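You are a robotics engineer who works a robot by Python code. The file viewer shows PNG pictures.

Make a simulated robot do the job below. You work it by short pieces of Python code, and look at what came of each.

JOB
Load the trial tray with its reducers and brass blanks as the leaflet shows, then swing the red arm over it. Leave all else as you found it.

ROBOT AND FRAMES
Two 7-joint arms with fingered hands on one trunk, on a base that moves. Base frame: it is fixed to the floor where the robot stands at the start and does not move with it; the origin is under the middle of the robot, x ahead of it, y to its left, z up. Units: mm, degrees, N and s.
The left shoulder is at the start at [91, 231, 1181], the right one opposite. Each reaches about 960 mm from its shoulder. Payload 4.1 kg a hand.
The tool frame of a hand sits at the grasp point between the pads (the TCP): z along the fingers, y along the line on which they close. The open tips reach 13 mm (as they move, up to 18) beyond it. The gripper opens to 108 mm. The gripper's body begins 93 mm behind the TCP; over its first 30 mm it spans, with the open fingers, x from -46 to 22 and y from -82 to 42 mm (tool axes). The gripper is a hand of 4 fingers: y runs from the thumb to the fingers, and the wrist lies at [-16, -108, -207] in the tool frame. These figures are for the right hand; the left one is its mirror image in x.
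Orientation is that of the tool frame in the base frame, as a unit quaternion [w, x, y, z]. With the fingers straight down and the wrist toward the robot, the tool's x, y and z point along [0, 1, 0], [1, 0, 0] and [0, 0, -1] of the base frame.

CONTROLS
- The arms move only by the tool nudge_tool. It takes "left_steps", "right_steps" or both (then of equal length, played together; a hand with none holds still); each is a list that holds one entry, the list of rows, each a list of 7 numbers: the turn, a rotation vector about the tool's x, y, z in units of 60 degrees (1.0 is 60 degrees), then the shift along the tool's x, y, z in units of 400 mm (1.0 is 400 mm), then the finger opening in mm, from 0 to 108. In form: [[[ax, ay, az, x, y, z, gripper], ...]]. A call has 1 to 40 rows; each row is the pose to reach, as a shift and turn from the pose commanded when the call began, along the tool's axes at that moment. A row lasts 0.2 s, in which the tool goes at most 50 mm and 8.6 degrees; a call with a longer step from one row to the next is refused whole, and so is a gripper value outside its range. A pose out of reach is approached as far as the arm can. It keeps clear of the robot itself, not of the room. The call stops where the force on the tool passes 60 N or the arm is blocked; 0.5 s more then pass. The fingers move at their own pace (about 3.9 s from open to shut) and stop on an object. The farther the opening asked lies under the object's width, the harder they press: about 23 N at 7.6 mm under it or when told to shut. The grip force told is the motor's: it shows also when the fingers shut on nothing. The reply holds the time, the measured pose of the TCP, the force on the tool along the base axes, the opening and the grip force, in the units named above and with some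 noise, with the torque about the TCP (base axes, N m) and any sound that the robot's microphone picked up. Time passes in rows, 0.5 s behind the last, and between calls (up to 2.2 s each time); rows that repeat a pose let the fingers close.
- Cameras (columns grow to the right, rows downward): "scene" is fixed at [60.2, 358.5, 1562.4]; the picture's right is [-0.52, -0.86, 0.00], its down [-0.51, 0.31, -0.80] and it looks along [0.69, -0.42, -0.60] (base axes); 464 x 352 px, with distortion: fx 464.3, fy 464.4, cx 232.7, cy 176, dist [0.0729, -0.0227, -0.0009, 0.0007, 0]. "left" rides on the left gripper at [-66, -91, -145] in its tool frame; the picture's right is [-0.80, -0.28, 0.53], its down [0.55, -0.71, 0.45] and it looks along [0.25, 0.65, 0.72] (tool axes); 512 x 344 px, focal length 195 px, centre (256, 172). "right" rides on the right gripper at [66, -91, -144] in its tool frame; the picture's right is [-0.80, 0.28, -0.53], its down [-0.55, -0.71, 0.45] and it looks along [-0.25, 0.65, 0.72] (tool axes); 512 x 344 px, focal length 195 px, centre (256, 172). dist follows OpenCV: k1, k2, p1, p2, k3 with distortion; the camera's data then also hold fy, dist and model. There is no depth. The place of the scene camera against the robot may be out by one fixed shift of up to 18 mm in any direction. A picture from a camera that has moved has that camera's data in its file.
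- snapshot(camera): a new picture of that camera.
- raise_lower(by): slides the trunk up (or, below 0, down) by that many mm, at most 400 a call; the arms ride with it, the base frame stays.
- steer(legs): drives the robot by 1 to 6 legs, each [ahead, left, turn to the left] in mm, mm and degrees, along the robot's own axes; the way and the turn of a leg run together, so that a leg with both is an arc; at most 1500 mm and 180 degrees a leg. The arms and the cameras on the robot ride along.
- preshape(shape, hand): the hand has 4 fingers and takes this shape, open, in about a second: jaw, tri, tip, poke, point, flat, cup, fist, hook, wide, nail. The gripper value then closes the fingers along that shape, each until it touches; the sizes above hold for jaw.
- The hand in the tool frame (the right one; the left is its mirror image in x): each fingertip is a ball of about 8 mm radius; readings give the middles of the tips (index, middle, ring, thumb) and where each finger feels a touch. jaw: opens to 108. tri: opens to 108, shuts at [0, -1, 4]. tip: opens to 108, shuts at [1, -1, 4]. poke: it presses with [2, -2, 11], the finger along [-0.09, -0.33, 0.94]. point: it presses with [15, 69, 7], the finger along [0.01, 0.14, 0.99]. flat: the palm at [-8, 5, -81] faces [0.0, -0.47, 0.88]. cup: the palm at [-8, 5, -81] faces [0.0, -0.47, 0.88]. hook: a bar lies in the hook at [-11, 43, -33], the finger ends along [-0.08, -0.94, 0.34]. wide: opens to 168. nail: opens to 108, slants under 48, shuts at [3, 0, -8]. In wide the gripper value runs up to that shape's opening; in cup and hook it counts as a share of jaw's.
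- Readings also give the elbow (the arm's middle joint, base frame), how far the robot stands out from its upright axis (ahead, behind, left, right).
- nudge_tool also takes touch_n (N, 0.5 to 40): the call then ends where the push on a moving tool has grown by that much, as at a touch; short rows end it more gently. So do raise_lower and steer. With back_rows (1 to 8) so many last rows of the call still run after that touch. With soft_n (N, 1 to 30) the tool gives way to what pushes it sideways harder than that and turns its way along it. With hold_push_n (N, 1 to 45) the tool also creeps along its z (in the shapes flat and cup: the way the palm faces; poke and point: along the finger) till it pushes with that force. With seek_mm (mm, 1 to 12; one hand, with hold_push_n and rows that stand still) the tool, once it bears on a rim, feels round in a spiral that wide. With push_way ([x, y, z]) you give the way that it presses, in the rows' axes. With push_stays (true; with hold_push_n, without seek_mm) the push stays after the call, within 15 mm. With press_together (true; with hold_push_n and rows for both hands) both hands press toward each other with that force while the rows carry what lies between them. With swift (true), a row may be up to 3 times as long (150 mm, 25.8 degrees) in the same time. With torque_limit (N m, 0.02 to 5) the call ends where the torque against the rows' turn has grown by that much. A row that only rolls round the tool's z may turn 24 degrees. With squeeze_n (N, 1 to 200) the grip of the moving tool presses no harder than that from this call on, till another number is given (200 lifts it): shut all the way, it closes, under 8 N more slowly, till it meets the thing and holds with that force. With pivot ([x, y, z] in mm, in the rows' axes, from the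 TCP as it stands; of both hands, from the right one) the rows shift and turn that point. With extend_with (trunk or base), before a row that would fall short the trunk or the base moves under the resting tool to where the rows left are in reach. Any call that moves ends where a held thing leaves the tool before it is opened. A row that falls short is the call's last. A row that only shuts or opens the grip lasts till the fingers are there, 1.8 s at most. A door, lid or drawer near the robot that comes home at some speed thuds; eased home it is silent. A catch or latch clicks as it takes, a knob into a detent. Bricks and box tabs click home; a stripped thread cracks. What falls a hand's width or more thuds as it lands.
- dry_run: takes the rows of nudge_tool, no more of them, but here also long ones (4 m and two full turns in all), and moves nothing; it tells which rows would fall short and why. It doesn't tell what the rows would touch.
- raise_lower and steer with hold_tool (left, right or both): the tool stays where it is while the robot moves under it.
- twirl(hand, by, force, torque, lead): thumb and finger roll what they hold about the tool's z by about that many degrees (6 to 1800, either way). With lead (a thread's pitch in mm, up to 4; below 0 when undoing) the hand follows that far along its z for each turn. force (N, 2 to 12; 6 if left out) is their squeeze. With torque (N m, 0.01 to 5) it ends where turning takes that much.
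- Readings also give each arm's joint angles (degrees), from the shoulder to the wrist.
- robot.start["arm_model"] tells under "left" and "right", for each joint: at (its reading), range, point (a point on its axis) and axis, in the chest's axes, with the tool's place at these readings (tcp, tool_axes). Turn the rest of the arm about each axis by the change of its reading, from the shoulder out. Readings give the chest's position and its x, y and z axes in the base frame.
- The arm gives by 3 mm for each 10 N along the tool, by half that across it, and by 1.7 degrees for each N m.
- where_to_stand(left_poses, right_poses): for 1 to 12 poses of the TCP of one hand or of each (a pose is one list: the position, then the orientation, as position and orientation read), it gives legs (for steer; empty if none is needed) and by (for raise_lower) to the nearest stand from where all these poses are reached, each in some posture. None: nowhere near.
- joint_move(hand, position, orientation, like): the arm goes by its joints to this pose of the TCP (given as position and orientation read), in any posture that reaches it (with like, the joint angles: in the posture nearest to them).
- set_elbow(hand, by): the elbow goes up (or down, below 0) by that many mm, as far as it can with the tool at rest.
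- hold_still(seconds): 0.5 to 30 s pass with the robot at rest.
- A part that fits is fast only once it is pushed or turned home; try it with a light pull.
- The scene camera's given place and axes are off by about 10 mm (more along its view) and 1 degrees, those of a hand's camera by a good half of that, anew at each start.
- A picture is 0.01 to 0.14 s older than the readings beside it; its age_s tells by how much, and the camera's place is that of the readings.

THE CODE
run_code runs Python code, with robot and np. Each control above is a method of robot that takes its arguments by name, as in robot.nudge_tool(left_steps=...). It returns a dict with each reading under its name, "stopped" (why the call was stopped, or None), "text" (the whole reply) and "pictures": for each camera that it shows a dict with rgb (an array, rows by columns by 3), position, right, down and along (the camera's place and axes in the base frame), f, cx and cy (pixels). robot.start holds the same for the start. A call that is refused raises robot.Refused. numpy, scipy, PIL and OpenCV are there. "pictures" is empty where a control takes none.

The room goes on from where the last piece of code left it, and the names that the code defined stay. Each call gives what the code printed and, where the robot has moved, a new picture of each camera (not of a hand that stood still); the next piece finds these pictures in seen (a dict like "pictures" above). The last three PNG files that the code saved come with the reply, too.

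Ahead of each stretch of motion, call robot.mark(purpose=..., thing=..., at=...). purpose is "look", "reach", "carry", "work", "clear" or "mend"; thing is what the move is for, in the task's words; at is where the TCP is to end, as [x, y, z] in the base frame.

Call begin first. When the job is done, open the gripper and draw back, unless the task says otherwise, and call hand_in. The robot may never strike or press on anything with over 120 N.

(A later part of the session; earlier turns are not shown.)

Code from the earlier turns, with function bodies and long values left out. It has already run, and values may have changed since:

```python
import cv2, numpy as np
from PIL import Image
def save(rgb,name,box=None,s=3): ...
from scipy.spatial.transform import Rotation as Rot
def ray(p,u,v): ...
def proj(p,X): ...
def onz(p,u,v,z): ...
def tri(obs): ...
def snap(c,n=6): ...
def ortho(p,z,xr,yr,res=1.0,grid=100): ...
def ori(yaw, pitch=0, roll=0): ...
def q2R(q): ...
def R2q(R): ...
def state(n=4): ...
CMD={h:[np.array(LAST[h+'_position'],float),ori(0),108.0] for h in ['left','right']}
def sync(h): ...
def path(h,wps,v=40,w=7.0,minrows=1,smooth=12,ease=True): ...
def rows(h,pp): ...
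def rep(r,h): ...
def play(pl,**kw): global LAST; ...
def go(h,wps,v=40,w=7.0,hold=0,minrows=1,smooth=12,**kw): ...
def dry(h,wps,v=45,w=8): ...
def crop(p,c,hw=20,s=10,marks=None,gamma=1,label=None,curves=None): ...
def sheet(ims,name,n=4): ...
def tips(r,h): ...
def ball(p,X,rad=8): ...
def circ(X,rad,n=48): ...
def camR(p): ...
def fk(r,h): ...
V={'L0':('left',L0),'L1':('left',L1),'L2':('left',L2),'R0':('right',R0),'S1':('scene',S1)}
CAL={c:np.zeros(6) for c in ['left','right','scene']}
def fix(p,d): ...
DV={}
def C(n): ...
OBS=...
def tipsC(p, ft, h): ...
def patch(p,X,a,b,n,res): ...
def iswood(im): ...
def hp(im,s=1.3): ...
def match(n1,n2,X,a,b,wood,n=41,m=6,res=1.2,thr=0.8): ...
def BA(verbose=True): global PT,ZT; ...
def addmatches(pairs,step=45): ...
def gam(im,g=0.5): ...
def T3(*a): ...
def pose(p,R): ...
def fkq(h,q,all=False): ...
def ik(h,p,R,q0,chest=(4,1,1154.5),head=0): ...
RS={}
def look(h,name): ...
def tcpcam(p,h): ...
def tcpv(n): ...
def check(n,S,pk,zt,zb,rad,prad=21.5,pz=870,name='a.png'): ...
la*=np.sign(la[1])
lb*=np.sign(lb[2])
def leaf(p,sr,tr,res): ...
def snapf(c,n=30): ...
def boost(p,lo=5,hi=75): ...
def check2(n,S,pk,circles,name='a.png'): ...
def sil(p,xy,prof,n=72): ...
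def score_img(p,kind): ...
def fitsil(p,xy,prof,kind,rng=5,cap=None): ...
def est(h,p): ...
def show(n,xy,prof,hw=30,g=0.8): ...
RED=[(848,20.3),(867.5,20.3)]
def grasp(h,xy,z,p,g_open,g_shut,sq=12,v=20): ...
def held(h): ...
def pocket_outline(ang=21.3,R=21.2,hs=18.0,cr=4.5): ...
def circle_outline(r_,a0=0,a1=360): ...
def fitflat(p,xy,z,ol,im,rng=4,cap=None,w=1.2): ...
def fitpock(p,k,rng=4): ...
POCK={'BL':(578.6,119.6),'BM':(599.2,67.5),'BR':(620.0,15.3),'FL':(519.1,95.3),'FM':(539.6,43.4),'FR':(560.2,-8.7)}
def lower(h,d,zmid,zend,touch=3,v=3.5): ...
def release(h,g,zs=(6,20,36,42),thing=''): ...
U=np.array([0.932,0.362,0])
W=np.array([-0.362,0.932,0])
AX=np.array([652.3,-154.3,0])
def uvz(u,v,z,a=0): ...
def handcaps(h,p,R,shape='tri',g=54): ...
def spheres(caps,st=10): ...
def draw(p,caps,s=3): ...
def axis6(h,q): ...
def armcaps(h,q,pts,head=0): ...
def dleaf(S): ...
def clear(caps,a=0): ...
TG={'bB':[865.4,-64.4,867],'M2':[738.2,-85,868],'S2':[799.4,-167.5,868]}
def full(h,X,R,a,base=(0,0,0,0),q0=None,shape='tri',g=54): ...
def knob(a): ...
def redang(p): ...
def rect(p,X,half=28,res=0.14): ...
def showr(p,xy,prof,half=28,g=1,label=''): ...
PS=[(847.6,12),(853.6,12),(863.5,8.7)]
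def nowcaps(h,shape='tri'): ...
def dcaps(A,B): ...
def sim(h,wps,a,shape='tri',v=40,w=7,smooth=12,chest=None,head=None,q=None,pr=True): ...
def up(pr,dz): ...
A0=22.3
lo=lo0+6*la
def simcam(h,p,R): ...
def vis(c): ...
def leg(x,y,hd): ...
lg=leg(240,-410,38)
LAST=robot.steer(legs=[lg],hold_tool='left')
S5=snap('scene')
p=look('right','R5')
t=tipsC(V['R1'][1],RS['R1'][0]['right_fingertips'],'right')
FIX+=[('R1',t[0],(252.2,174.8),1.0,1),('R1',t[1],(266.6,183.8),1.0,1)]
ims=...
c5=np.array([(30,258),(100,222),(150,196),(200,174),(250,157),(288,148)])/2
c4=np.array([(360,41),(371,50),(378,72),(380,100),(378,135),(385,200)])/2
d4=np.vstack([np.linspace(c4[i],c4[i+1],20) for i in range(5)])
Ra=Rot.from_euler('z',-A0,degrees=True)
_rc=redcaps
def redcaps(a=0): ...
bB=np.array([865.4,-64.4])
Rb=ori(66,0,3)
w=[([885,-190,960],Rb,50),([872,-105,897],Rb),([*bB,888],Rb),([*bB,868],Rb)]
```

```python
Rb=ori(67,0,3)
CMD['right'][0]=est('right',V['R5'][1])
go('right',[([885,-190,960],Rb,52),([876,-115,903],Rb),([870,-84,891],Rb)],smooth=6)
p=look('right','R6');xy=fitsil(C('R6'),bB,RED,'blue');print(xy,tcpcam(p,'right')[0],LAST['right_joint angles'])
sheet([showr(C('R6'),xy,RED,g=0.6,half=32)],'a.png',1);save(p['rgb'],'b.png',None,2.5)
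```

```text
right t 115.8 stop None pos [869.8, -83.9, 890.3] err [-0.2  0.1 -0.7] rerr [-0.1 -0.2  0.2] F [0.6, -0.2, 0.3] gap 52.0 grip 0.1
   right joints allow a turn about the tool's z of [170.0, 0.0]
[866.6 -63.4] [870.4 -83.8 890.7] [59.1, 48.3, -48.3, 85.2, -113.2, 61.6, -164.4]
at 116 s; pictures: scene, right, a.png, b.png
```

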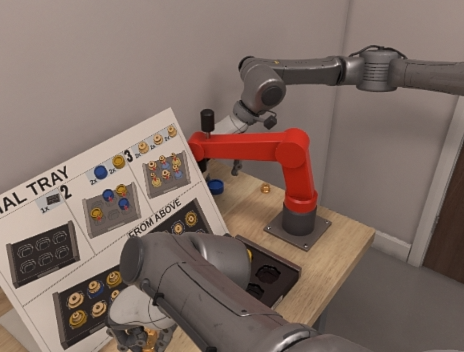

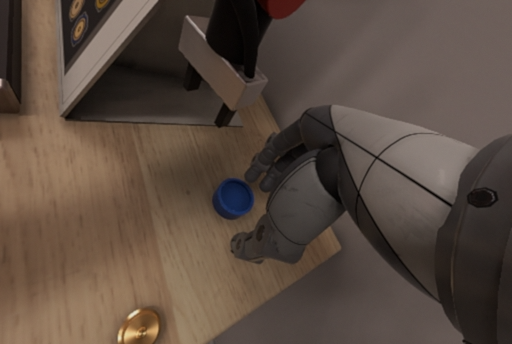

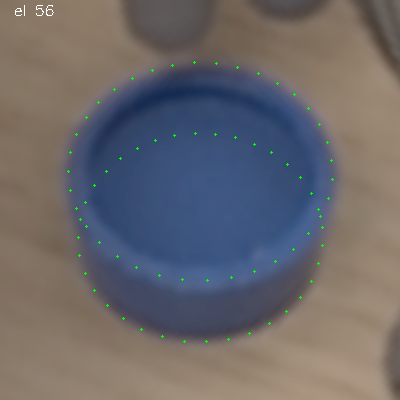

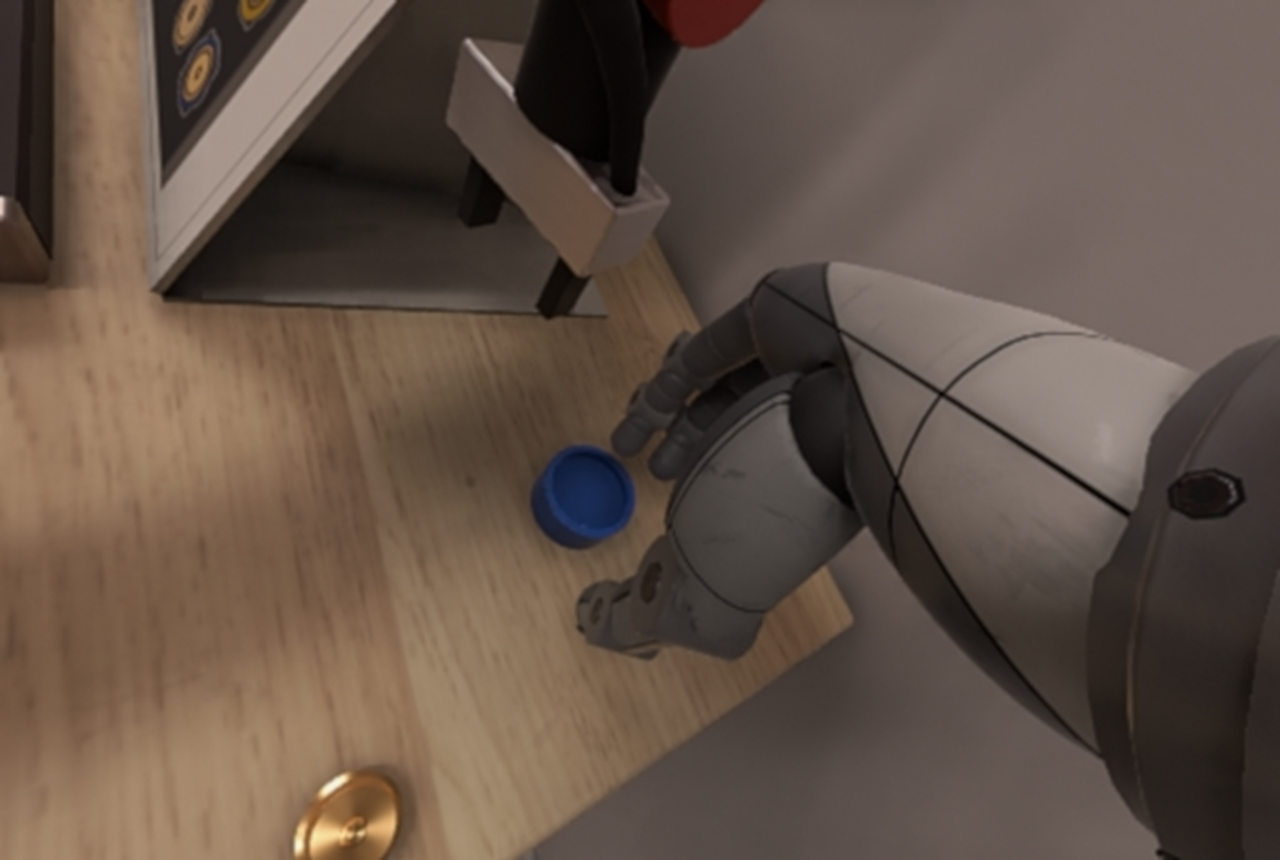

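```python
r=go('right',[([865.8,-64.3,886],None),([865.8,-64.3,868.2],None)],v=5,smooth=0,touch_n=3)
if not r['stopped']:
    go('right',[(CMD['right'][0],None,25)],hold=1,squeeze_n=12);print(held('right'))
p=look('right','R7');print(tcpcam(p,'right')[0]);ZG=est('right',p)[2]
sheet([showr(C('R7'),tcpcam(p,'right')[0][:2],RED,g=0.6,half=32)],'a.png',1)
Rf=ori(21,0,3)
def tv(u,v,z): return u*U+v*W+[0,0,z]
wB=[([867,-68,885],None),(tv(770,-480,915),None),(tv(660,-580,935),ori(55,0,3)),(tv(450,-560,935),ori(30,0,3)),(tv(405,-400,935),Rf),(tv(430,-250,925),Rf),([555,-10,915],Rf),([*POCK['FR'],901],Rf)]
print(sim('right',wB,A0,smooth=8));dry('right',wB)
```

```text
right t 118.1 stop None pos [862.9, -63.3, 866.1] err [-2.9  1.  -2.1] rerr [ 0.1 -0.2  0. ] F [1.0, -0.2, 0.1] gap 52.0 grip 0.1
   right joints allow a turn about the tool's z of [160.0, 0.0]
right t 119.6 stop None pos [865.2, -64.1, 867.9] err [-0.6  0.2 -0.3] rerr [ 0.1 -0.2  0. ] F [-0.2, 0.0, -0.2] gap 34.4 grip 12.2
   right_mean force [-0.13, -0.01, 0.29]
   right_touch [[8.0, 19.3, 3.7], [-7.1, 19.1, 3.8], None, [-1.8, -19.6, 3.1]]
   right joints allow a turn about the tool's z of [160.0, 0.0]
(array([0.7, 0.5]), np.float64(20.210068551640834))
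[864.6 -63.8 867. ]
[868. -73. 882.] e 0 mg 15 hand [17. 93. 77.] arm [ 90. 173.  86.] other 350
[ 876. -105.  896.] e 0 mg 13 hand [ 45. 117.  81.] arm [122. 208.  91.] other 350
[ 885. -141.  907.] e 0 mg 10 hand [ 77. 147.  86.] arm [149. 245.  97.] other 351
[ 885. -176.  916.] e 0 mg 10 hand [ 96. 176.  98.] arm [170. 281. 111.] other 351
[ 871. -210.  921.] e 0 mg 19 hand [105. 200. 125.] arm [177. 312. 141.] other 350
[ 854. -244.  926.] e 0 mg 27 hand [119. 225. 154.] arm [189. 344. 173.] other 350
[ 837. -278.  931.] e 0 mg 28 hand [138. 252. 183.] arm [205. 377. 206.] other 350
[ 812. -304.  935.] e 0 mg 20 hand [150. 272. 216.] arm [215. 397. 243.] other 350
[ 777. -315.  935.] e 0 mg 12 hand [139. 278. 255.] arm [211. 401. 288.] other 351
[ 740. -326.  935.] e 0 mg 5 hand [130. 287. 295.] arm [213. 416. 333.] other 354
[ 703. -336.  935.] e 8 mg 0 hand [125. 299. 333.] arm [216. 430. 364.] other 356
[ 666. -347.  935.] e 34 mg 0 hand [127. 313. 371.] arm [206. 415. 365.] other 355
[ 631. -353.  935.] e 55 mg 0 hand [131. 327. 406.] arm [173. 386. 324.] other 325
[ 604. -334.  935.] e 55 mg 0 hand [116. 316. 425.] arm [132. 359. 263.] other 292
[ 581. -304.  935.] e 35 mg 0 hand [ 94. 297. 436.] arm [162. 389. 463.] other 222
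[ 558. -273.  935.] e 15 mg 0 hand [ 79. 280. 446.] arm [191. 412. 500.] other 183
[ 535. -243.  935.] e 0 mg 2 hand [ 74. 268. 457.] arm [197. 411. 379.] other 168
[ 519. -209.  934.] e 0 mg 8 hand [ 67. 253. 459.] arm [190. 396. 369.] other 151
[ 511. -172.  931.] e 0 mg 15 hand [ 62. 234. 454.] arm [178. 380. 365.] other 147
[ 503. -134.  929.] e 0 mg 22 hand [ 70. 219. 447.] arm [171. 369. 367.] other 140
[496. -97. 926.] e 0 mg 29 hand [ 84. 207. 441.] arm [172. 365. 378.] other 132
[504. -64. 923.] e 0 mg 34 hand [ 83. 188. 421.] arm [159. 346. 372.] other 145
[530. -36. 919.] e 0 mg 36 hand [ 74. 156. 387.] arm [130. 312. 346.] other 127
[555. -12. 911.] e 0 mg 36 hand [ 76. 124. 355.] arm [110. 286. 334.] other 98
[560.  -9. 901.] e 0 mg 36 hand [ 79. 114. 349.] arm [ 99. 277. 331.] other 96
[ 114.7   13.2 -103.3   97.5 -104.4   73.6  -49.7]
right hand would fall short: row 10, 11, 12, 13, 14, 15, 16, 17, 18, 19 (row 10: joint 4 at its end (1 is at the shoulder); short by 26.0 mm and 3.0 degrees; another posture of the arm reaches the last pose; with extend_with the robot looks for a place from which the rows are in reach)
right fingertips at the last pose, as now bent (base frame): [[578.0, 8.0, 896.0], [586.0, -9.0, 895.0], [564.0, -40.0, 964.0], [536.0, -20.0, 896.0]]
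at 120 s; pictures: scene, right, a.png
```

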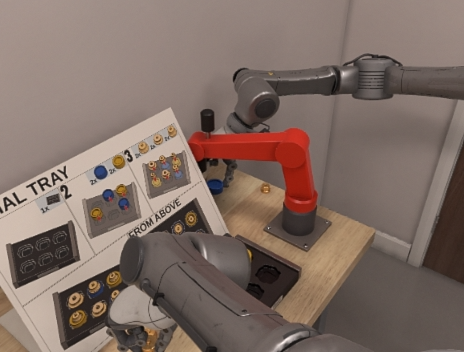

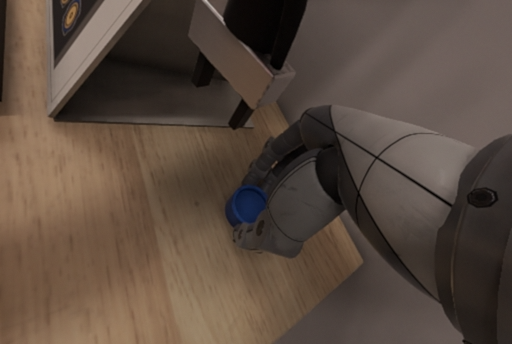

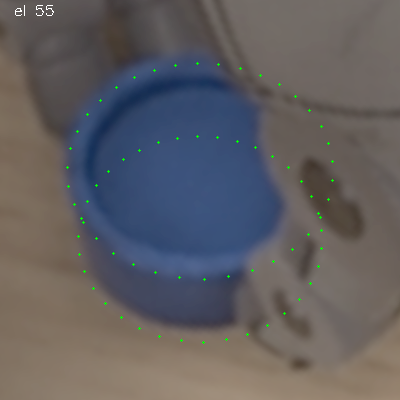

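```python
wB=[([866,-68,885],None),([855,-135,925],ori(64,0,3)),([790,-195,1060],ori(55,0,3)),([710,-195,1135],ori(45,0,3)),([610,-120,1135],ori(30,0,3)),([555,-35,1030],Rf),([*POCK['FR'],925],Rf),([*POCK['FR'],901],Rf)]
print(sim('right',wB,A0,smooth=8));dry('right',wB)
```

```text
[865. -73. 884.] e 0 mg 16 hand [14. 90. 80.] arm [ 89. 172.  89.] other 350
[ 860. -103.  906.] e 0 mg 21 hand [ 34. 103.  95.] arm [109. 204. 106.] other 350
[ 853. -132.  928.] e 0 mg 25 hand [ 44. 122. 113.] arm [121. 237. 126.] other 350
[ 839. -150.  958.] e 0 mg 30 hand [ 52. 131. 133.] arm [131. 259. 149.] other 349
[ 823. -164.  991.] e 0 mg 35 hand [ 58. 141. 153.] arm [146. 281. 172.] other 349
[ 808. -179. 1023.] e 0 mg 34 hand [ 63. 158. 174.] arm [167. 306. 196.] other 349
[ 791. -191. 1055.] e 0 mg 30 hand [ 68. 177. 195.] arm [191. 331. 220.] other 349
[ 765. -195. 1083.] e 0 mg 27 hand [ 57. 192. 221.] arm [207. 350. 250.] other 348
[ 737. -195. 1110.] e 0 mg 25 hand [ 45. 209. 248.] arm [225. 368. 283.] other 348
[ 708. -190. 1131.] e 0 mg 24 hand [ 43. 223. 275.] arm [241. 385. 314.] other 347
[ 678. -171. 1135.] e 0 mg 24 hand [ 34. 223. 296.] arm [240. 384. 338.] other 335
[ 647. -147. 1135.] e 0 mg 25 hand [ 31. 224. 317.] arm [240. 384. 332.] other 300
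[ 617. -124. 1132.] e 0 mg 28 hand [ 32. 228. 336.] arm [242. 388. 345.] other 266
[ 598. -101. 1112.] e 0 mg 30 hand [ 30. 221. 346.] arm [229. 379. 342.] other 236
[ 583.  -79. 1084.] e 0 mg 33 hand [ 36. 208. 352.] arm [213. 367. 340.] other 209
[ 569.  -56. 1056.] e 0 mg 37 hand [ 43. 198. 357.] arm [201. 358. 347.] other 177
[ 557.  -36. 1026.] e 0 mg 37 hand [ 56. 186. 361.] arm [191. 347. 346.] other 145
[557. -25. 990.] e 0 mg 39 hand [ 55. 165. 358.] arm [170. 327. 342.] other 120
[559. -16. 953.] e 0 mg 40 hand [ 59. 142. 352.] arm [142. 304. 337.] other 101
[560.  -9. 915.] e 0 mg 37 hand [ 73. 120. 349.] arm [108. 282. 330.] other 94
[560.  -9. 901.] e 0 mg 36 hand [ 79. 114. 349.] arm [ 98. 276. 329.] other 96
[ 114.4   13.3 -102.9   97.5 -104.7   74.   -49.8]
every row is in reach
right fingertips at the last pose, as now bent (base frame): [[578.0, 8.0, 896.0], [586.0, -9.0, 895.0], [564.0, -40.0, 964.0], [536.0, -20.0, 896.0]]
at 120 s; pictures: scene
```

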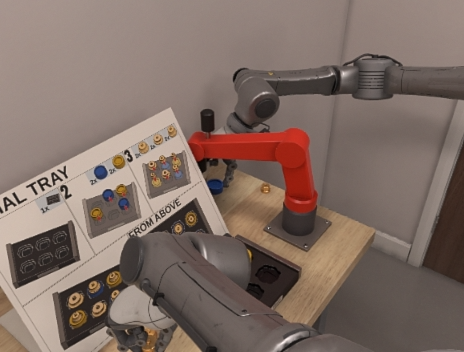

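```python
robot.mark(purpose='carry',thing='blue reducer',at=[*POCK['FR'],886])
go('right',wB,smooth=8)
p=look('right','R8');S2=snap('scene');t=tcpcam(p,'right')[0];print(t,held('right'))
print([(k,(fitpock(C('R8'),k,6)[0]-POCK[k]).round(1).tolist(),round(fitpock(C('R8'),k,6)[1])) for k in ('FM','FR','BL')])
pr=up(RED,t[2]-867.2)
xy=fitsil(C('R8'),t[:2],pr,'blue',cap=25);s=fix(S2,CAL['scene']+DV['S1']);xs=fitsil(s,t[:2],pr,'blue',cap=25);print(xy-POCK['FR'],xs-POCK['FR'])
sheet([showr(C('R8'),xy,pr,36,0.5),showr(C('R8'),fitpock(C('R8'),'FM',6)[0]-POCK['FM']+POCK['FR'],[(870,21.2)],36,0.5),showr(s,xs,pr,36,0.5)],'a.png',3)
```

```text
right t 125.1 stop None pos [559.5, -7.6, 900.8] err [-0.7  1.1 -0.2] rerr [0.2 0.1 0.2] F [-0.2, -1.2, -0.2] gap 34.0 grip 12.1
   right_touch [[8.9, 18.4, 4.1], [-7.3, 20.1, 3.9], None, [-2.4, -19.6, 2.4]]
   right joints allow a turn about the tool's z of [260.0, -80.0]
[560.9  -7.9 901.4] (array([-1.1,  0.7]), np.float64(20.345877763402736))
[('FM', [0.4, 2.2], 12), ('FR', [0.4, 1.8], 9), ('BL', [1.2, 1.4], 13)]
[2.7 2.4] [2.7 0.2]
at 125 s; pictures: scene, right, a.png
```

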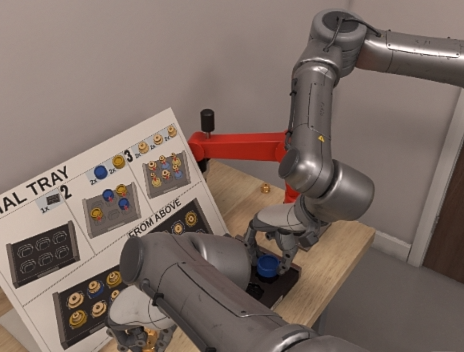

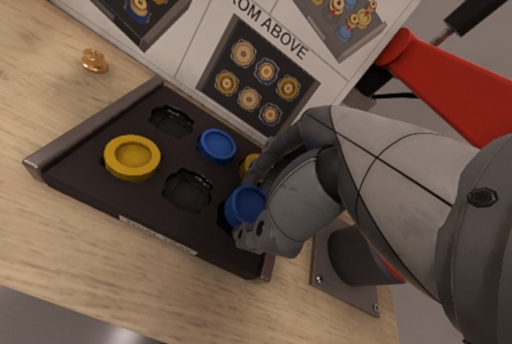

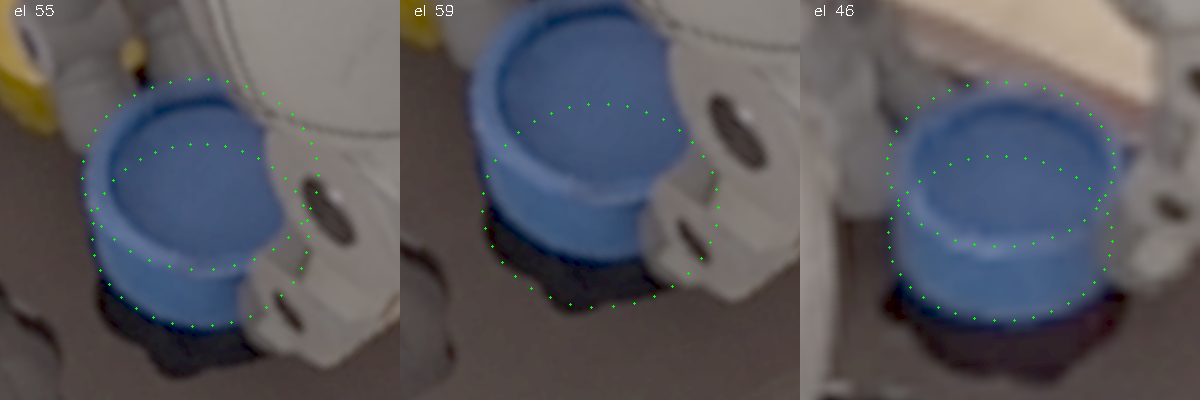

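```python
r=lower('right',[-1.9,-0.3],896,886.2)
if not r['stopped'] and r['right_contact_force'][2]<2.5:
    release('right',50,thing='blue reducer')
    p=look('right','R9');S2=snap('scene');check2('R9',S2,POCK['FR'],[(870,21),(882,20.3)])
else:
    p=look('right','R9');S2=snap('scene');print(tcpcam(p,'right')[0]);s=fix(S2,CAL['scene']+DV['S1'])
    sheet([showr(C('R9'),fitpock(C('R9'),'FM',6)[0]-POCK['FM']+POCK['FR'],[(870,21.2)],36,0.5),showr(s,POCK['FR'],[(870,21.2)],36,0.5)],'a.png',2)
```

```text
right t 126.8 stop None pos [557.8, -8.7, 884.7] err [-0.5  0.3 -1.5] rerr [0.2 0.1 0.2] F [-0.2, -0.2, -0.1] gap 34.0 grip 12.0
   right_touch [[7.8, 20.0, 4.8], [-8.4, 19.8, 4.8], None, [-2.3, -20.3, 3.0]]
   right joints allow a turn about the tool's z of [260.0, -80.0]
right t 129.1 stop None pos [558.5, -9.1, 927.4] err [ 0.2 -0.1 -0.8] rerr [ 0.1 -0.   0.3] F [1.0, -0.3, 0.4] gap 51.1 grip 0.1
   right joints allow a turn about the tool's z of [260.0, -90.0]
at 129 s; pictures: scene, right, a.png
```

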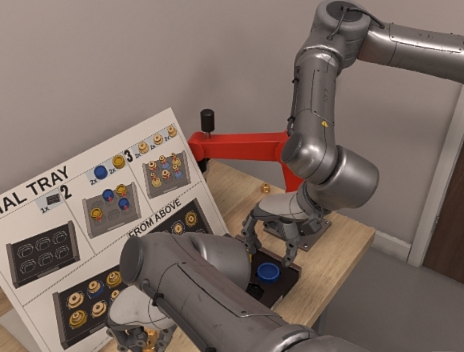

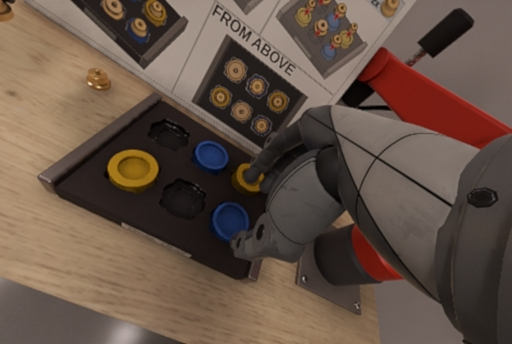

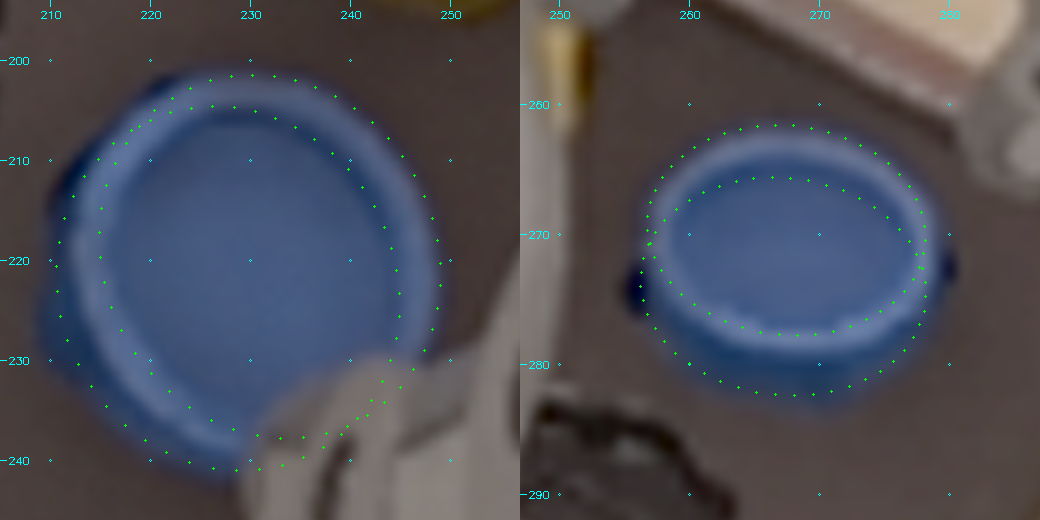

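```python
s2=np.array([801.3,-168.5]);Rs=ori(72)
wS=[([555,-35,1030],ori(21),38),([610,-120,1130],ori(30)),([710,-200,1130],ori(50)),([800,-205,1040],ori(68)),([*s2,925],Rs),([*s2,888],Rs)]
print(sim('right',wS,A0,smooth=8));r=dry('right',wS+[([*s2,865],Rs)])
```

```text
[558. -14. 947.] e 0 mg 37 hand [ 62. 134. 346.] arm [129. 296. 328.] other 97
[556. -24. 985.] e 0 mg 38 hand [ 58. 157. 351.] arm [169. 324. 344.] other 113
[ 557.  -35. 1022.] e 0 mg 37 hand [ 59. 179. 355.] arm [194. 344. 355.] other 135
[ 567.  -54. 1053.] e 0 mg 36 hand [ 45. 191. 352.] arm [204. 356. 352.] other 165
[ 583.  -78. 1080.] e 0 mg 35 hand [ 34. 201. 346.] arm [213. 365. 351.] other 202
[ 598. -101. 1108.] e 0 mg 32 hand [ 25. 213. 340.] arm [228. 376. 352.] other 235
[ 617. -125. 1128.] e 0 mg 29 hand [ 27. 220. 330.] arm [239. 385. 353.] other 266
[ 646. -149. 1130.] e 0 mg 26 hand [ 26. 217. 312.] arm [236. 381. 347.] other 300
[ 677. -174. 1130.] e 0 mg 24 hand [ 29. 218. 293.] arm [236. 382. 345.] other 333
[ 707. -195. 1126.] e 0 mg 23 hand [ 39. 219. 274.] arm [239. 384. 316.] other 347
[ 736. -201. 1104.] e 0 mg 24 hand [ 42. 206. 252.] arm [224. 369. 283.] other 347
[ 763. -203. 1077.] e 0 mg 27 hand [ 54. 191. 226.] arm [208. 352. 248.] other 348
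[ 790. -204. 1049.] e 0 mg 26 hand [ 69. 180. 201.] arm [197. 340. 214.] other 349
[ 800. -197. 1015.] e 0 mg 22 hand [ 60. 166. 188.] arm [176. 320. 197.] other 349
[ 801. -185.  978.] e 0 mg 24 hand [ 52. 148. 183.] arm [146. 295. 190.] other 349
[ 801. -174.  940.] e 0 mg 26 hand [ 47. 132. 179.] arm [120. 272. 183.] other 349
[ 801. -168.  902.] e 0 mg 30 hand [ 43. 125. 176.] arm [101. 255. 180.] other 349
[ 801. -168.  888.] e 0 mg 33 hand [ 44. 125. 176.] arm [ 98. 251. 180.] other 349
[  94.    64.8 -105.5  106.7 -107.    30.5 -139.5]
every row is in reach
right fingertips at the last pose, as now bent (base frame): [[802.0, -133.0, 860.0], [820.0, -139.0, 860.0], [825.0, -184.0, 924.0], [794.0, -200.0, 860.0]]
at 129 s; pictures: scene
```

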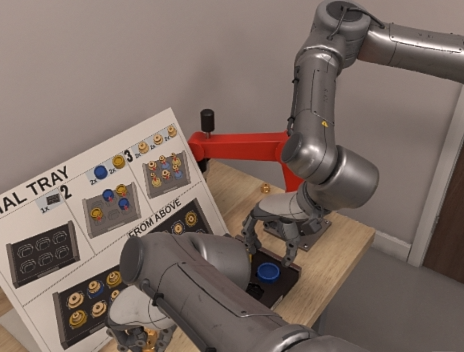

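```python
robot.mark(purpose='reach',thing='small brass blank',at=[*s2,865.5])
go('right',wS,smooth=8)
p=look('right','R10');xy=fitsil(C('R10'),s2,PS,'brass',cap=25);print(xy,tcpcam(p,'right')[0],LAST['right_joint angles'])
sheet([showr(C('R10'),xy,PS,g=0.7,half=22),showr(C('R6'),s2,PS,g=0.7,half=22),showr(C('L19'),s2,PS,g=0.7,half=22)],'a.png',3)
```

```text
right t 133.3 stop None pos [801.5, -168.1, 888.3] err [0.2 0.4 0.3] rerr [-0.  -0.1  0.2] F [0.4, -0.1, 0.9] gap 35.8 grip 0.0
   right joints allow a turn about the tool's z of [340.0, -10.0]
[ 801.9 -166.5] [ 802.5 -168.5  887.3] [73.0, 65.9, -76.4, 107.8, -110.3, 46.2, -148.0]
at 133 s; pictures: scene, right, a.png
```

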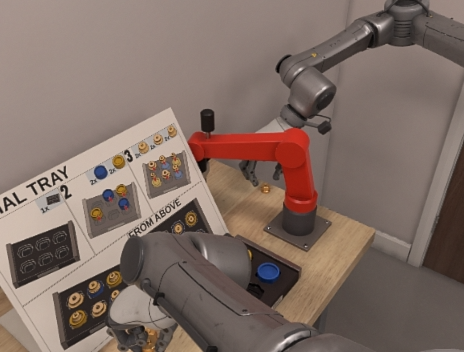

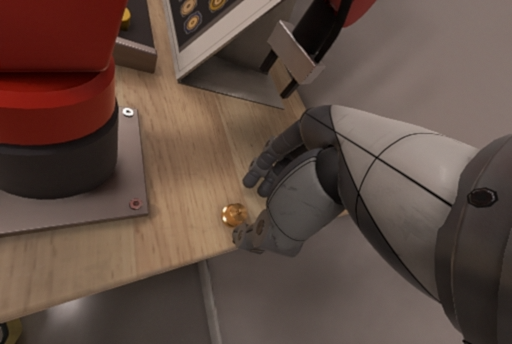

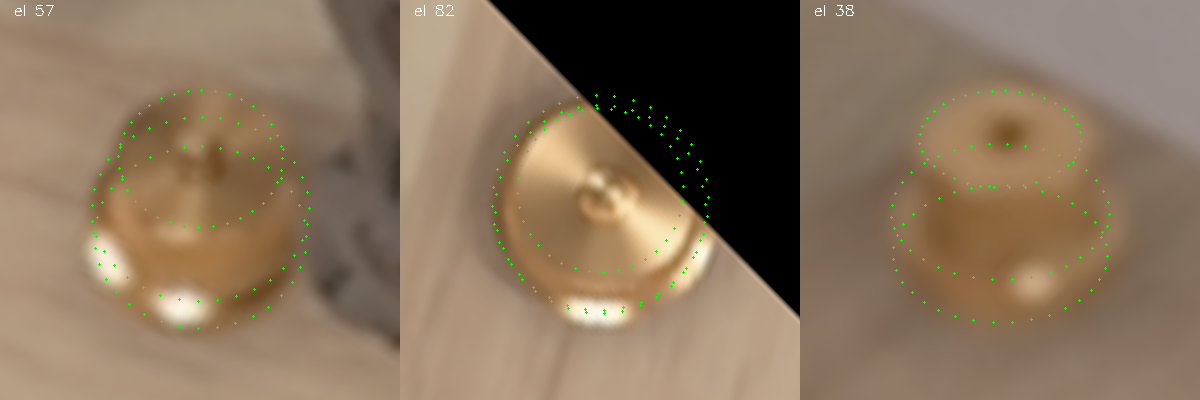

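```python
PS=[(847.6,12.2),(853.6,12.2),(863.5,9.8)]
tg=np.array([800.1,-168.0,865.7])
r=go('right',[(tg+[0,0,14],None),(tg,None)],v=5,smooth=0,touch_n=3)
if not r['stopped']:
    go('right',[(tg,None,4)],hold=1,squeeze_n=10);print(held('right'),LAST['right_fingertips'])
p=look('right','R11');t=tcpcam(p,'right')[0];print(t)
sheet([showr(C('R11'),t[:2],PS,g=0.7,half=22)],'a.png',1)
wT=[([800,-170,925],None),([798,-205,1040],ori(68)),([710,-200,1132],ori(50)),([620,-110,1132],ori(30)),([590,-10,1040],ori(21)),([615,13,945],ori(21)),([*POCK['BR'],910],ori(21))]
print(sim('right',wT,A0,smooth=8));r=dry('right',wT)
```

```text
right t 135.8 stop None pos [799.8, -167.6, 863.9] err [-0.3  0.4 -1.8] rerr [-0.  -0.1  0.2] F [0.0, -0.4, 0.5] gap 35.8 grip 0.1
   right joints allow a turn about the tool's z of [340.0, -10.0]
right t 137.7 stop None pos [801.0, -166.6, 865.1] err [ 0.9  1.4 -0.6] rerr [0.  0.  0.2] F [0.5, 0.6, 1.9] gap 13.0 grip 6.9
   right_mean force [0.04, -0.22, 0.7]
   right_touch [[8.1, 7.2, 6.2], [-4.6, 10.8, 11.5], None, [0.8, -10.1, 4.3]]
   right joints allow a turn about the tool's z of [340.0, -10.0]
(array([-0.6,  0.7]), np.float64(10.875438088626671)) [[10.1, 12.0, 5.1], [-9.2, 13.6, 4.4], [-27.5, -7.2, -67.6], [0.3, -16.1, 3.2]]
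[ 800.9 -167.5  865.8]
[ 800. -169.  886.] e 0 mg 32 hand [ 44. 130. 178.] arm [ 96. 251. 181.] other 349
[ 800. -172.  925.] e 0 mg 28 hand [ 48. 134. 179.] arm [112. 265. 182.] other 349
[ 799. -182.  963.] e 0 mg 26 hand [ 50. 148. 183.] arm [135. 286. 189.] other 349
[ 799. -193. 1001.] e 0 mg 24 hand [ 59. 165. 188.] arm [164. 311. 196.] other 349
[ 794. -203. 1038.] e 0 mg 23 hand [ 69. 182. 196.] arm [192. 335. 207.] other 349
[ 771. -203. 1068.] e 0 mg 28 hand [ 58. 193. 218.] arm [204. 348. 238.] other 348
[ 744. -202. 1097.] e 0 mg 25 hand [ 44. 207. 245.] arm [219. 364. 272.] other 348
[ 716. -198. 1123.] e 0 mg 23 hand [ 42. 223. 270.] arm [238. 382. 306.] other 348
[ 688. -178. 1132.] e 0 mg 24 hand [ 33. 222. 291.] arm [238. 382. 334.] other 344
[ 660. -150. 1132.] e 0 mg 26 hand [ 28. 216. 306.] arm [234. 376. 338.] other 308
[ 632. -122. 1131.] e 0 mg 30 hand [ 29. 216. 321.] arm [236. 377. 337.] other 272
[ 615.  -93. 1117.] e 0 mg 34 hand [ 29. 207. 327.] arm [227. 366. 341.] other 239
[ 606.  -65. 1091.] e 0 mg 37 hand [ 35. 188. 325.] arm [208. 347. 344.] other 202
[ 598.  -36. 1064.] e 0 mg 36 hand [ 43. 172. 323.] arm [195. 331. 340.] other 161
[ 593.  -12. 1036.] e 0 mg 36 hand [ 58. 154. 319.] arm [183. 312. 337.] other 121
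[ 601.   -0. 1000.] e 0 mg 38 hand [ 62. 127. 308.] arm [156. 285. 330.] other 92
[610.   9. 962.] e 0 mg 40 hand [ 63.  98. 295.] arm [130. 256. 323.] other 71
[618.  14. 924.] e 0 mg 41 hand [ 65.  71. 286.] arm [ 95. 229. 313.] other 65
[620.  15. 910.] e 0 mg 40 hand [ 64.  62. 284.] arm [ 84. 221. 312.] other 67
[ 111.2   16.9 -102.8   89.3 -104.1   73.7  -63.3]
every row is in reach
right fingertips at the last pose, as now bent (base frame): [[627.0, 29.0, 904.0], [636.0, 12.0, 905.0], [623.0, -13.0, 976.0], [605.0, 10.0, 906.0]]
at 138 s; pictures: scene, right, a.png
```

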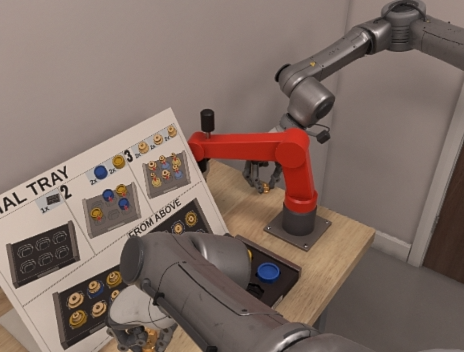

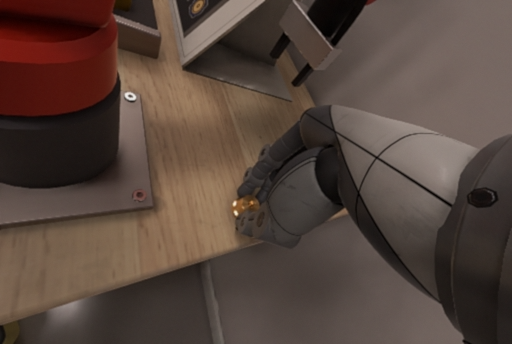

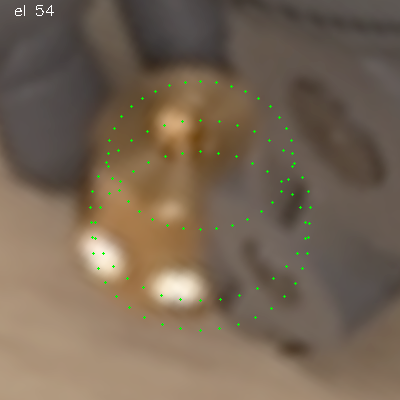

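```python
robot.mark(purpose='carry',thing='small brass blank',at=[*POCK['BR'],897])
r=go('right',[([800,-169,900],None)],v=20)
if held('right') is not None and r['right_finger_gap']>9.5:
    go('right',wT[1:],smooth=8)
    p=look('right','R12');S2=snap('scene');t=tcpcam(p,'right')[0];print(t,held('right'))
    print([(k,(fitpock(C('R12'),k,6)[0]-POCK[k]).round(1).tolist(),round(fitpock(C('R12'),k,6)[1])) for k in ('FM','BL')])
    pr=up(PS,t[2]-865);s=fix(S2,CAL['scene']+DV['S1'])
    xy=fitsil(C('R12'),t[:2],pr,'brass',3,cap=25);print(xy-t[:2])
    sheet([showr(C('R12'),t[:2],pr,30,0.7),showr(C('R12'),POCK['BR'],[(882,20.3),(882,13.5)],30,0.7),showr(s,t[:2],pr,30,0.7)],'a.png',3)
```

```text
right t 138.8 stop None pos [799.9, -169.6, 899.7] err [-0.1 -0.6 -0.3] rerr [0.  0.  0.2] F [-0.2, 0.2, -0.5] gap 11.7 grip 7.0
   right_touch [[6.9, 8.0, 6.2], [-4.9, 11.5, 11.3], None, [0.6, -9.8, 5.0]]
   right joints allow a turn about the tool's z of [340.0, -10.0]
right t 143.8 stop None pos [618.2, 16.3, 908.3] err [-1.8  1.  -1.7] rerr [0.1 0.1 0.4] F [0.7, 0.7, -1.0] gap 10.4 grip 7.1
   right_touch [[6.7, 8.6, 4.4], [-5.0, 9.3, 9.6], None, [0.8, -9.5, 5.0]]
   right joints allow a turn about the tool's z of [270.0, -80.0]
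[619.6  14.1 908.2] (array([0.4, 0.7]), np.float64(10.16683001088421))
[('FM', [-1.0, 0.0], 14), ('BL', [-0.4, -1.0], 15)]
[1.6 1.8]
at 144 s; pictures: scene, right, a.png
```

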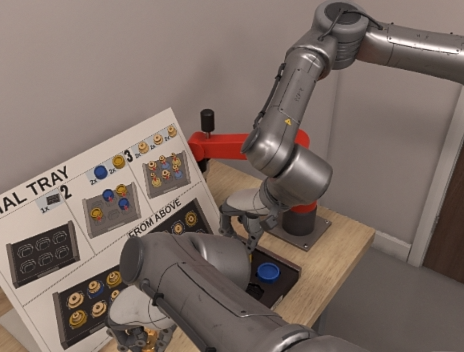

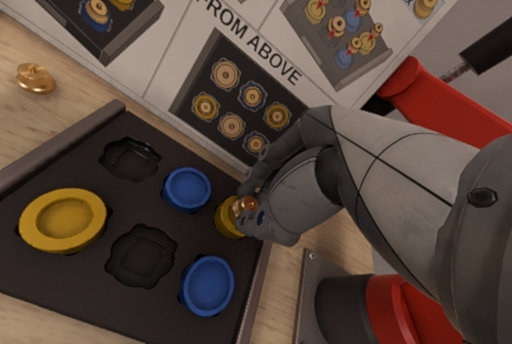

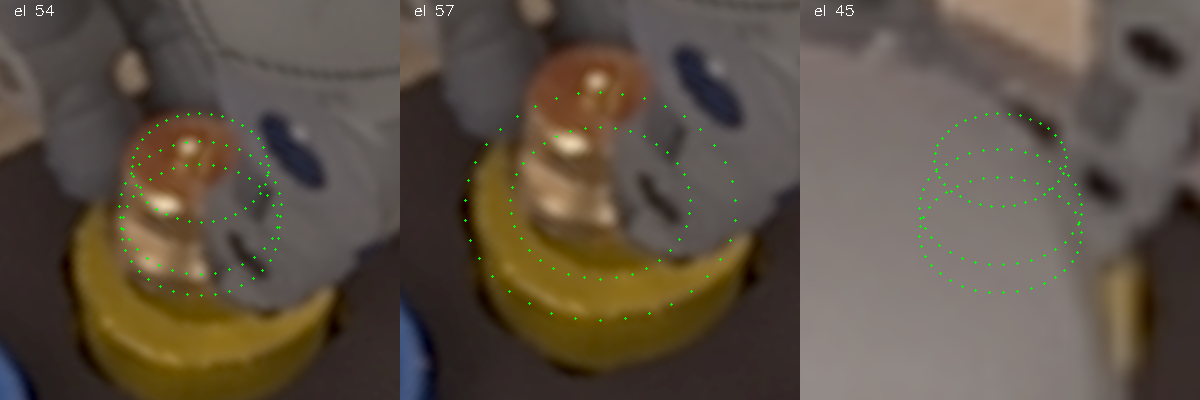

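```python
r=lower('right',[0.3,-1.9],906,897.5,v=3)
p=look('right','R13');t=tcpcam(p,'right')[0];print(t,held('right'))
sheet([showr(C('R13'),t[:2],up(PS,t[2]-865),30,0.7),showr(C('R13'),POCK['BR'],[(882,20.3),(882,13.5)],30,0.7)],'a.png',2)
```

```text
right t 145.5 stop None pos [620.3, 12.2, 895.7] err [ 0.  -1.2 -1.8] rerr [0.1 0.1 0.4] F [-0.3, -0.4, -0.8] gap 10.8 grip 7.0
   right_touch [[6.8, 7.8, 4.9], [-4.8, 9.2, 8.2], None, [1.8, -10.2, 4.1]]
   right joints allow a turn about the tool's z of [270.0, -80.0]
[620.3  13.5 897. ] (array([-0.,  0.]), np.float64(10.363649034354275))
at 146 s; pictures: scene, right, a.png
```

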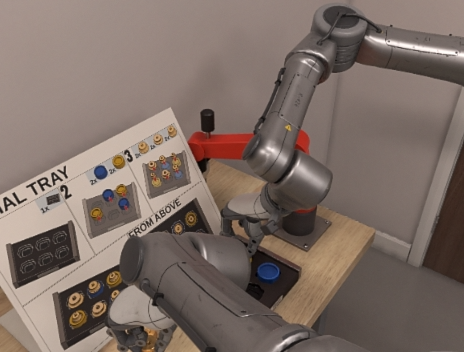

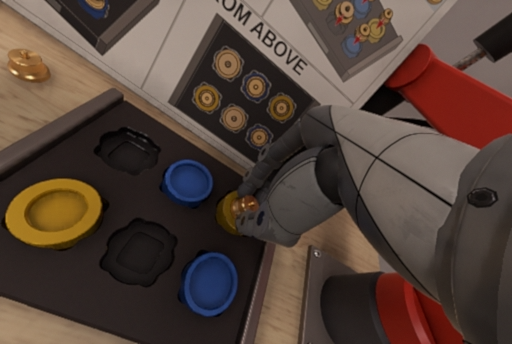

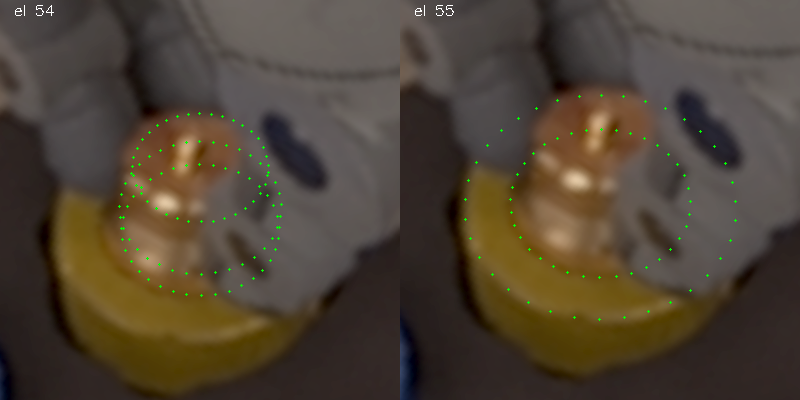

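```python
release('right',30,thing='small brass blank')
p=look('right','R14');S2=snap('scene');s=fix(S2,CAL['scene']+DV['S1'])
sheet([showr(C('R14'),POCK['BR'],[(882,20.3)],30,0.7),showr(s,POCK['BR'],[(882,20.3)],30,0.7),showr(fix(snap('left'),CAL['left']),POCK['BM'],[(882,20.3)],90,0.7)],'a.png',3)
print(LAST['left_touch'],LAST['left_finger_gap'],LAST['left_grip_force'])
LT=lo+211*la+288*lb;print(LT)
qL=np.array(LAST['left_joint angles']);qR=np.array(LAST['right_joint angles'])
for base in [(130,-60,0,15),(150,-100,0,21),(170,-150,0,21),(150,-100,0,30),(190,-200,0,30)]:
    o=[]
    for k,h,X,R,a in [('M1','left',[436,364,865],ori(20),A0),('M1b','left',[436,364,865],ori(70),A0),('L2','left',[574,551,865],ori(40),A0),('S1','left',[560,231,865],ori(21),A0),('FL','left',[519,95,897],ori(5),A0),('FM','left',[540,43,886],ori(5),A0),('FR','left',[560,-9,897],ori(5),A0),('leaf','left',LT,ori(21,-30),A0),('leaf2','left',LT+130*W-90*U+[0,0,45],ori(21,-10),A0),('k22','right',knob(22),ori(15),22),('k90','right',knob(90),ori(60),90)]:
        q,e,mg,c=full(h,X,R,a,base,g=40);o.append((k,round(mg) if e<1 else -round(e),round(c[0])))
    print(base,round(base[0]*U[0]+base[1]*U[1]),o)
```

```text
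right t 148.0 stop None pos [620.4, 13.5, 939.2] err [ 0.1  0.1 -0.3] rerr [0.1 0.1 0.4] F [-0.1, 0.5, -0.7] gap 27.8 grip 0.1
   right joints allow a turn about the tool's z of [310.0, -80.0]
[[-7.8, 12.6, 3.7], [5.6, 10.6, 6.3], None, [-0.9, -11.9, 4.3]] 16.0 9.7
[ 769.3  235.4 1100.9]
(130, -60, 0, 15) 99 [('M1', 3, 82), ('M1b', 5, 95), ('L2', 42, 74), ('S1', 13, 15), ('FL', 7, 106), ('FM', 15, 100), ('FR', 23, 97), ('leaf', 28, 8), ('leaf2', 38, 59), ('k22', 44, 5), ('k90', 22, 5)]
(150, -100, 0, 21) 104 [('M1', 8, 82), ('M1b', 8, 95), ('L2', 48, 74), ('S1', 15, 15), ('FL', 6, 106), ('FM', 13, 100), ('FR', 20, 97), ('leaf', 23, 8), ('leaf2', 37, 59), ('k22', 38, 5), ('k90', 19, 5)]
(170, -150, 0, 21) 104 [('M1', 13, 82), ('M1b', 9, 95), ('L2', 45, 74), ('S1', 13, 15), ('FL', 1, 106), ('FM', 6, 100), ('FR', 13, 97), ('leaf', 20, 8), ('leaf2', 31, 59), ('k22', 42, 5), ('k90', 23, 5)]
(150, -100, 0, 30) 104 [('M1', 12, 82), ('M1b', 14, 95), ('L2', 50, 74), ('S1', 22, 15), ('FL', 13, 106), ('FM', 19, 100), ('FR', 26, 97), ('leaf', 15, 8), ('leaf2', 34, 59), ('k22', 36, 5), ('k90', 13, 5)]
(190, -200, 0, 30) 105 [('M1', 23, 82), ('M1b', 17, 95), ('L2', 29, 74), ('S1', 21, 15), ('FL', 6, 106), ('FM', 9, 100), ('FR', 13, 97), ('leaf', 10, 8), ('leaf2', 21, 59), ('k22', 39, 5), ('k90', 22, 5)]
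at 148 s; pictures: scene, right, a.png
```

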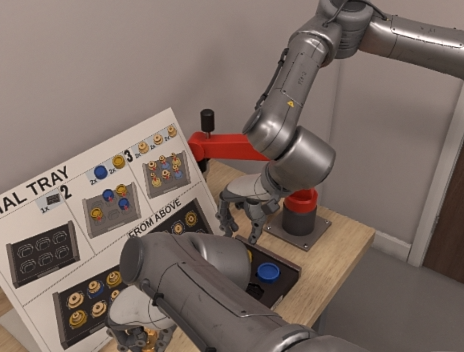

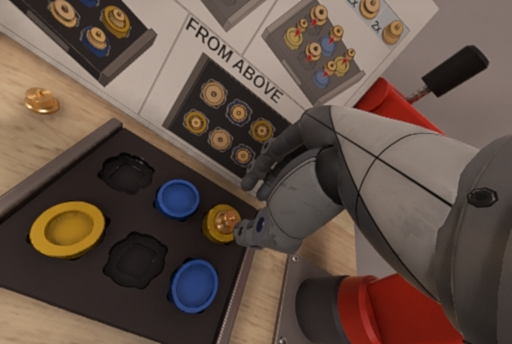

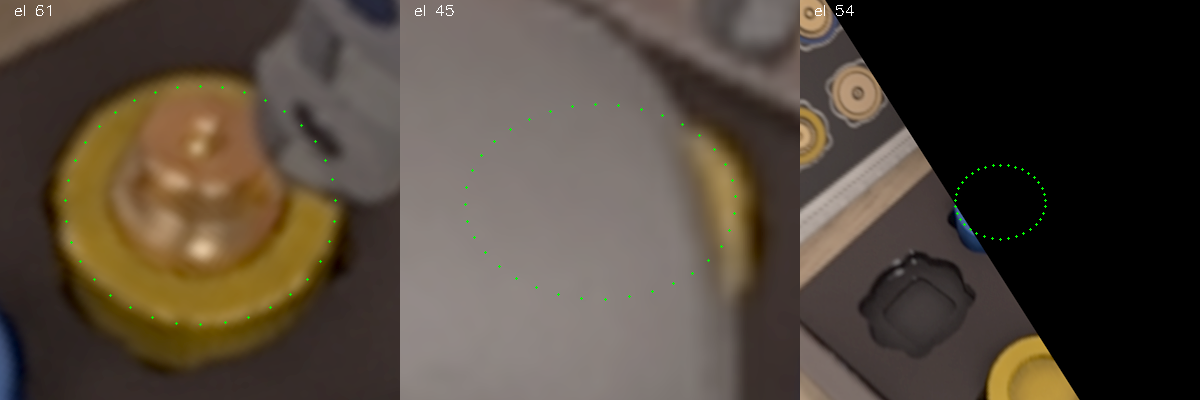

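```python
for base in [(125,-95,0,26),(125,-95,60,26),(110,-80,0,24)]:
    o=[]
    for k,h,X,R,a in [('M1','left',[436,364,865],ori(20),A0),('M1b','left',[436,364,865],ori(70),A0),('L2','left',[574,551,865],ori(40),A0),('FL','left',[519,95,897],ori(5),A0),('FM','left',[540,43,886],ori(5),A0),('park','left',[495,255,935],ori(45),A0),('leaf','left',LT,ori(21,-30),A0),('k22','right',knob(22),ori(15),22),('k90','right',knob(90),ori(60),90)]:
        q,e,mg,c=full(h,X,R,a,base,g=40);o.append((k,round(mg) if e<1 else -round(e),round(c[0])))
    print(base,round(base[0]*U[0]+base[1]*U[1]),o)
wP=[([600,-10,1050],ori(21),50),([625,-80,1140],ori(19)),([690,-140,1150],ori(15))]
sim('right',wP,A0);r=dry('right',wP)
if 'every row' in r['text']:
    robot.mark(purpose='clear',thing='trial tray',at=[690,-140,1150])
    go('right',wP)
    robot.mark(purpose='carry',thing='medium brass blank',at=[*POCK['FR'],896])
    LAST=robot.steer(legs=[leg(122,-95,26)],hold_tool='both');print(LAST['text']);sync('left');sync('right')
```

```text
(125, -95, 0, 26) 82 [('M1', 12, 82), ('M1b', 15, 95), ('L2', 50, 74), ('FL', 14, 106), ('FM', 21, 100), ('park', 14, 95), ('leaf', 14, 8), ('k22', 41, 5), ('k90', 18, 5)]
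(125, -95, 60, 26) 82 [('M1', 15, 82), ('M1b', 18, 95), ('L2', 44, 74), ('FL', 16, 106), ('FM', 23, 100), ('park', 15, 95), ('leaf', 17, 8), ('k22', 41, 5), ('k90', 15, 5)]
(110, -80, 0, 24) 74 [('M1', 12, 82), ('M1b', 15, 95), ('L2', 49, 74), ('FL', 16, 106), ('FM', 23, 100), ('park', 15, 95), ('leaf', 14, 8), ('k22', 45, 5), ('k90', 20, 5)]
[617.  10. 957.] e 0 mg 36 hand [ 60.  78. 276.] arm [115. 247. 309.] other 71
[611.   2. 992.] e 0 mg 37 hand [ 60. 103. 285.] arm [145. 272. 322.] other 88
[ 605.   -6. 1026.] e 0 mg 36 hand [ 59. 128. 293.] arm [170. 296. 329.] other 112
[ 605.  -19. 1058.] e 0 mg 37 hand [ 52. 148. 299.] arm [191. 317. 344.] other 142
[ 610.  -39. 1087.] e 0 mg 36 hand [ 49. 164. 300.] arm [209. 334. 350.] other 171
[ 618.  -61. 1115.] e 0 mg 35 hand [ 46. 179. 301.] arm [227. 352. 356.] other 203
[ 632.  -83. 1135.] e 0 mg 34 hand [ 45. 187. 296.] arm [239. 362. 359.] other 235
[ 654. -107. 1145.] e 0 mg 33 hand [ 47. 188. 285.] arm [241. 364. 358.] other 265
[ 681. -131. 1149.] e 0 mg 32 hand [ 48. 190. 269.] arm [239. 362. 342.] other 292
[ 690. -140. 1150.] e 0 mg 32 hand [ 49. 192. 264.] arm [239. 362. 336.] other 301
every row is in reach
right fingertips at the last pose, as now bent (base frame): [[708.0, -125.0, 1144.0], [715.0, -144.0, 1144.0], [689.0, -169.0, 1208.0], [667.0, -148.0, 1144.0]]
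right t 150.5 stop None pos [690.8, -140.8, 1148.5] err [ 0.8 -0.8 -1.5] rerr [-0.1 -0.2 -0. ] F [-0.5, -0.3, 0.7] gap 44.5 grip 0.2
   right joints allow a turn about the tool's z of [290.0, -80.0]
time_s: 158.6
left_position: [496.4, 255.2, 935.0]
left_orientation: [0.001, 0.38, 0.925, 0.0]
left_contact_force: [-0.2, -0.6, -1.2]
left_moment: [0.04, 0.0, 0.0]
left_finger_gap: 17.1
left_grip_force: 10.2
left_shape: tri
left_fingertips: [[-9.3, 16.3, 4.0], [9.1, 13.6, 4.2], [26.8, -3.9, -71.1], [-0.4, -17.4, 3.3]]
left_touch: [[-8.0, 12.4, 4.6], [5.9, 9.9, 4.8], -, [-0.8, -11.8, 3.4]]
left_joint angles: [94.2, 57.7, -87.8, 131.3, -119.3, 89.3, -64.4]
left_elbow: [297.2, 479.5, 1263.5]
right_position: [692.6, -140.9, 1148.3]
right_orientation: [-0.002, 0.605, 0.796, 0.0]
right_contact_force: [-0.4, -0.3, -0.1]
right_moment: [0.02, 0.01, 0.0]
right_finger_gap: 44.5
right_grip_force: 0.0
right_shape: tri
right_fingertips: [[9.4, 32.1, 4.7], [-11.1, 33.1, 5.6], [-27.0, -8.3, -59.5], [-3.2, -32.9, 3.9]]
right_joint angles: [100.6, 93.2, -69.4, 122.5, -92.4, 83.7, -116.2]
right_elbow: [558.2, -515.9, 1317.7]
trunk travel left (down, up): [-660.0, 280.0]
robot x, y, heading: [124.3, -94.5, 25.7]
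stands out: [559.0, 289.0, 514.0, 648.0]
chest position: [128.1, -94.8, 1152.8]
chest axes: [[0.8995, 0.437, -0.0036], [-0.437, 0.8995, 0.0007], [0.0035, 0.0009, 1.0]]
at 159 s; pictures: scene, right
```

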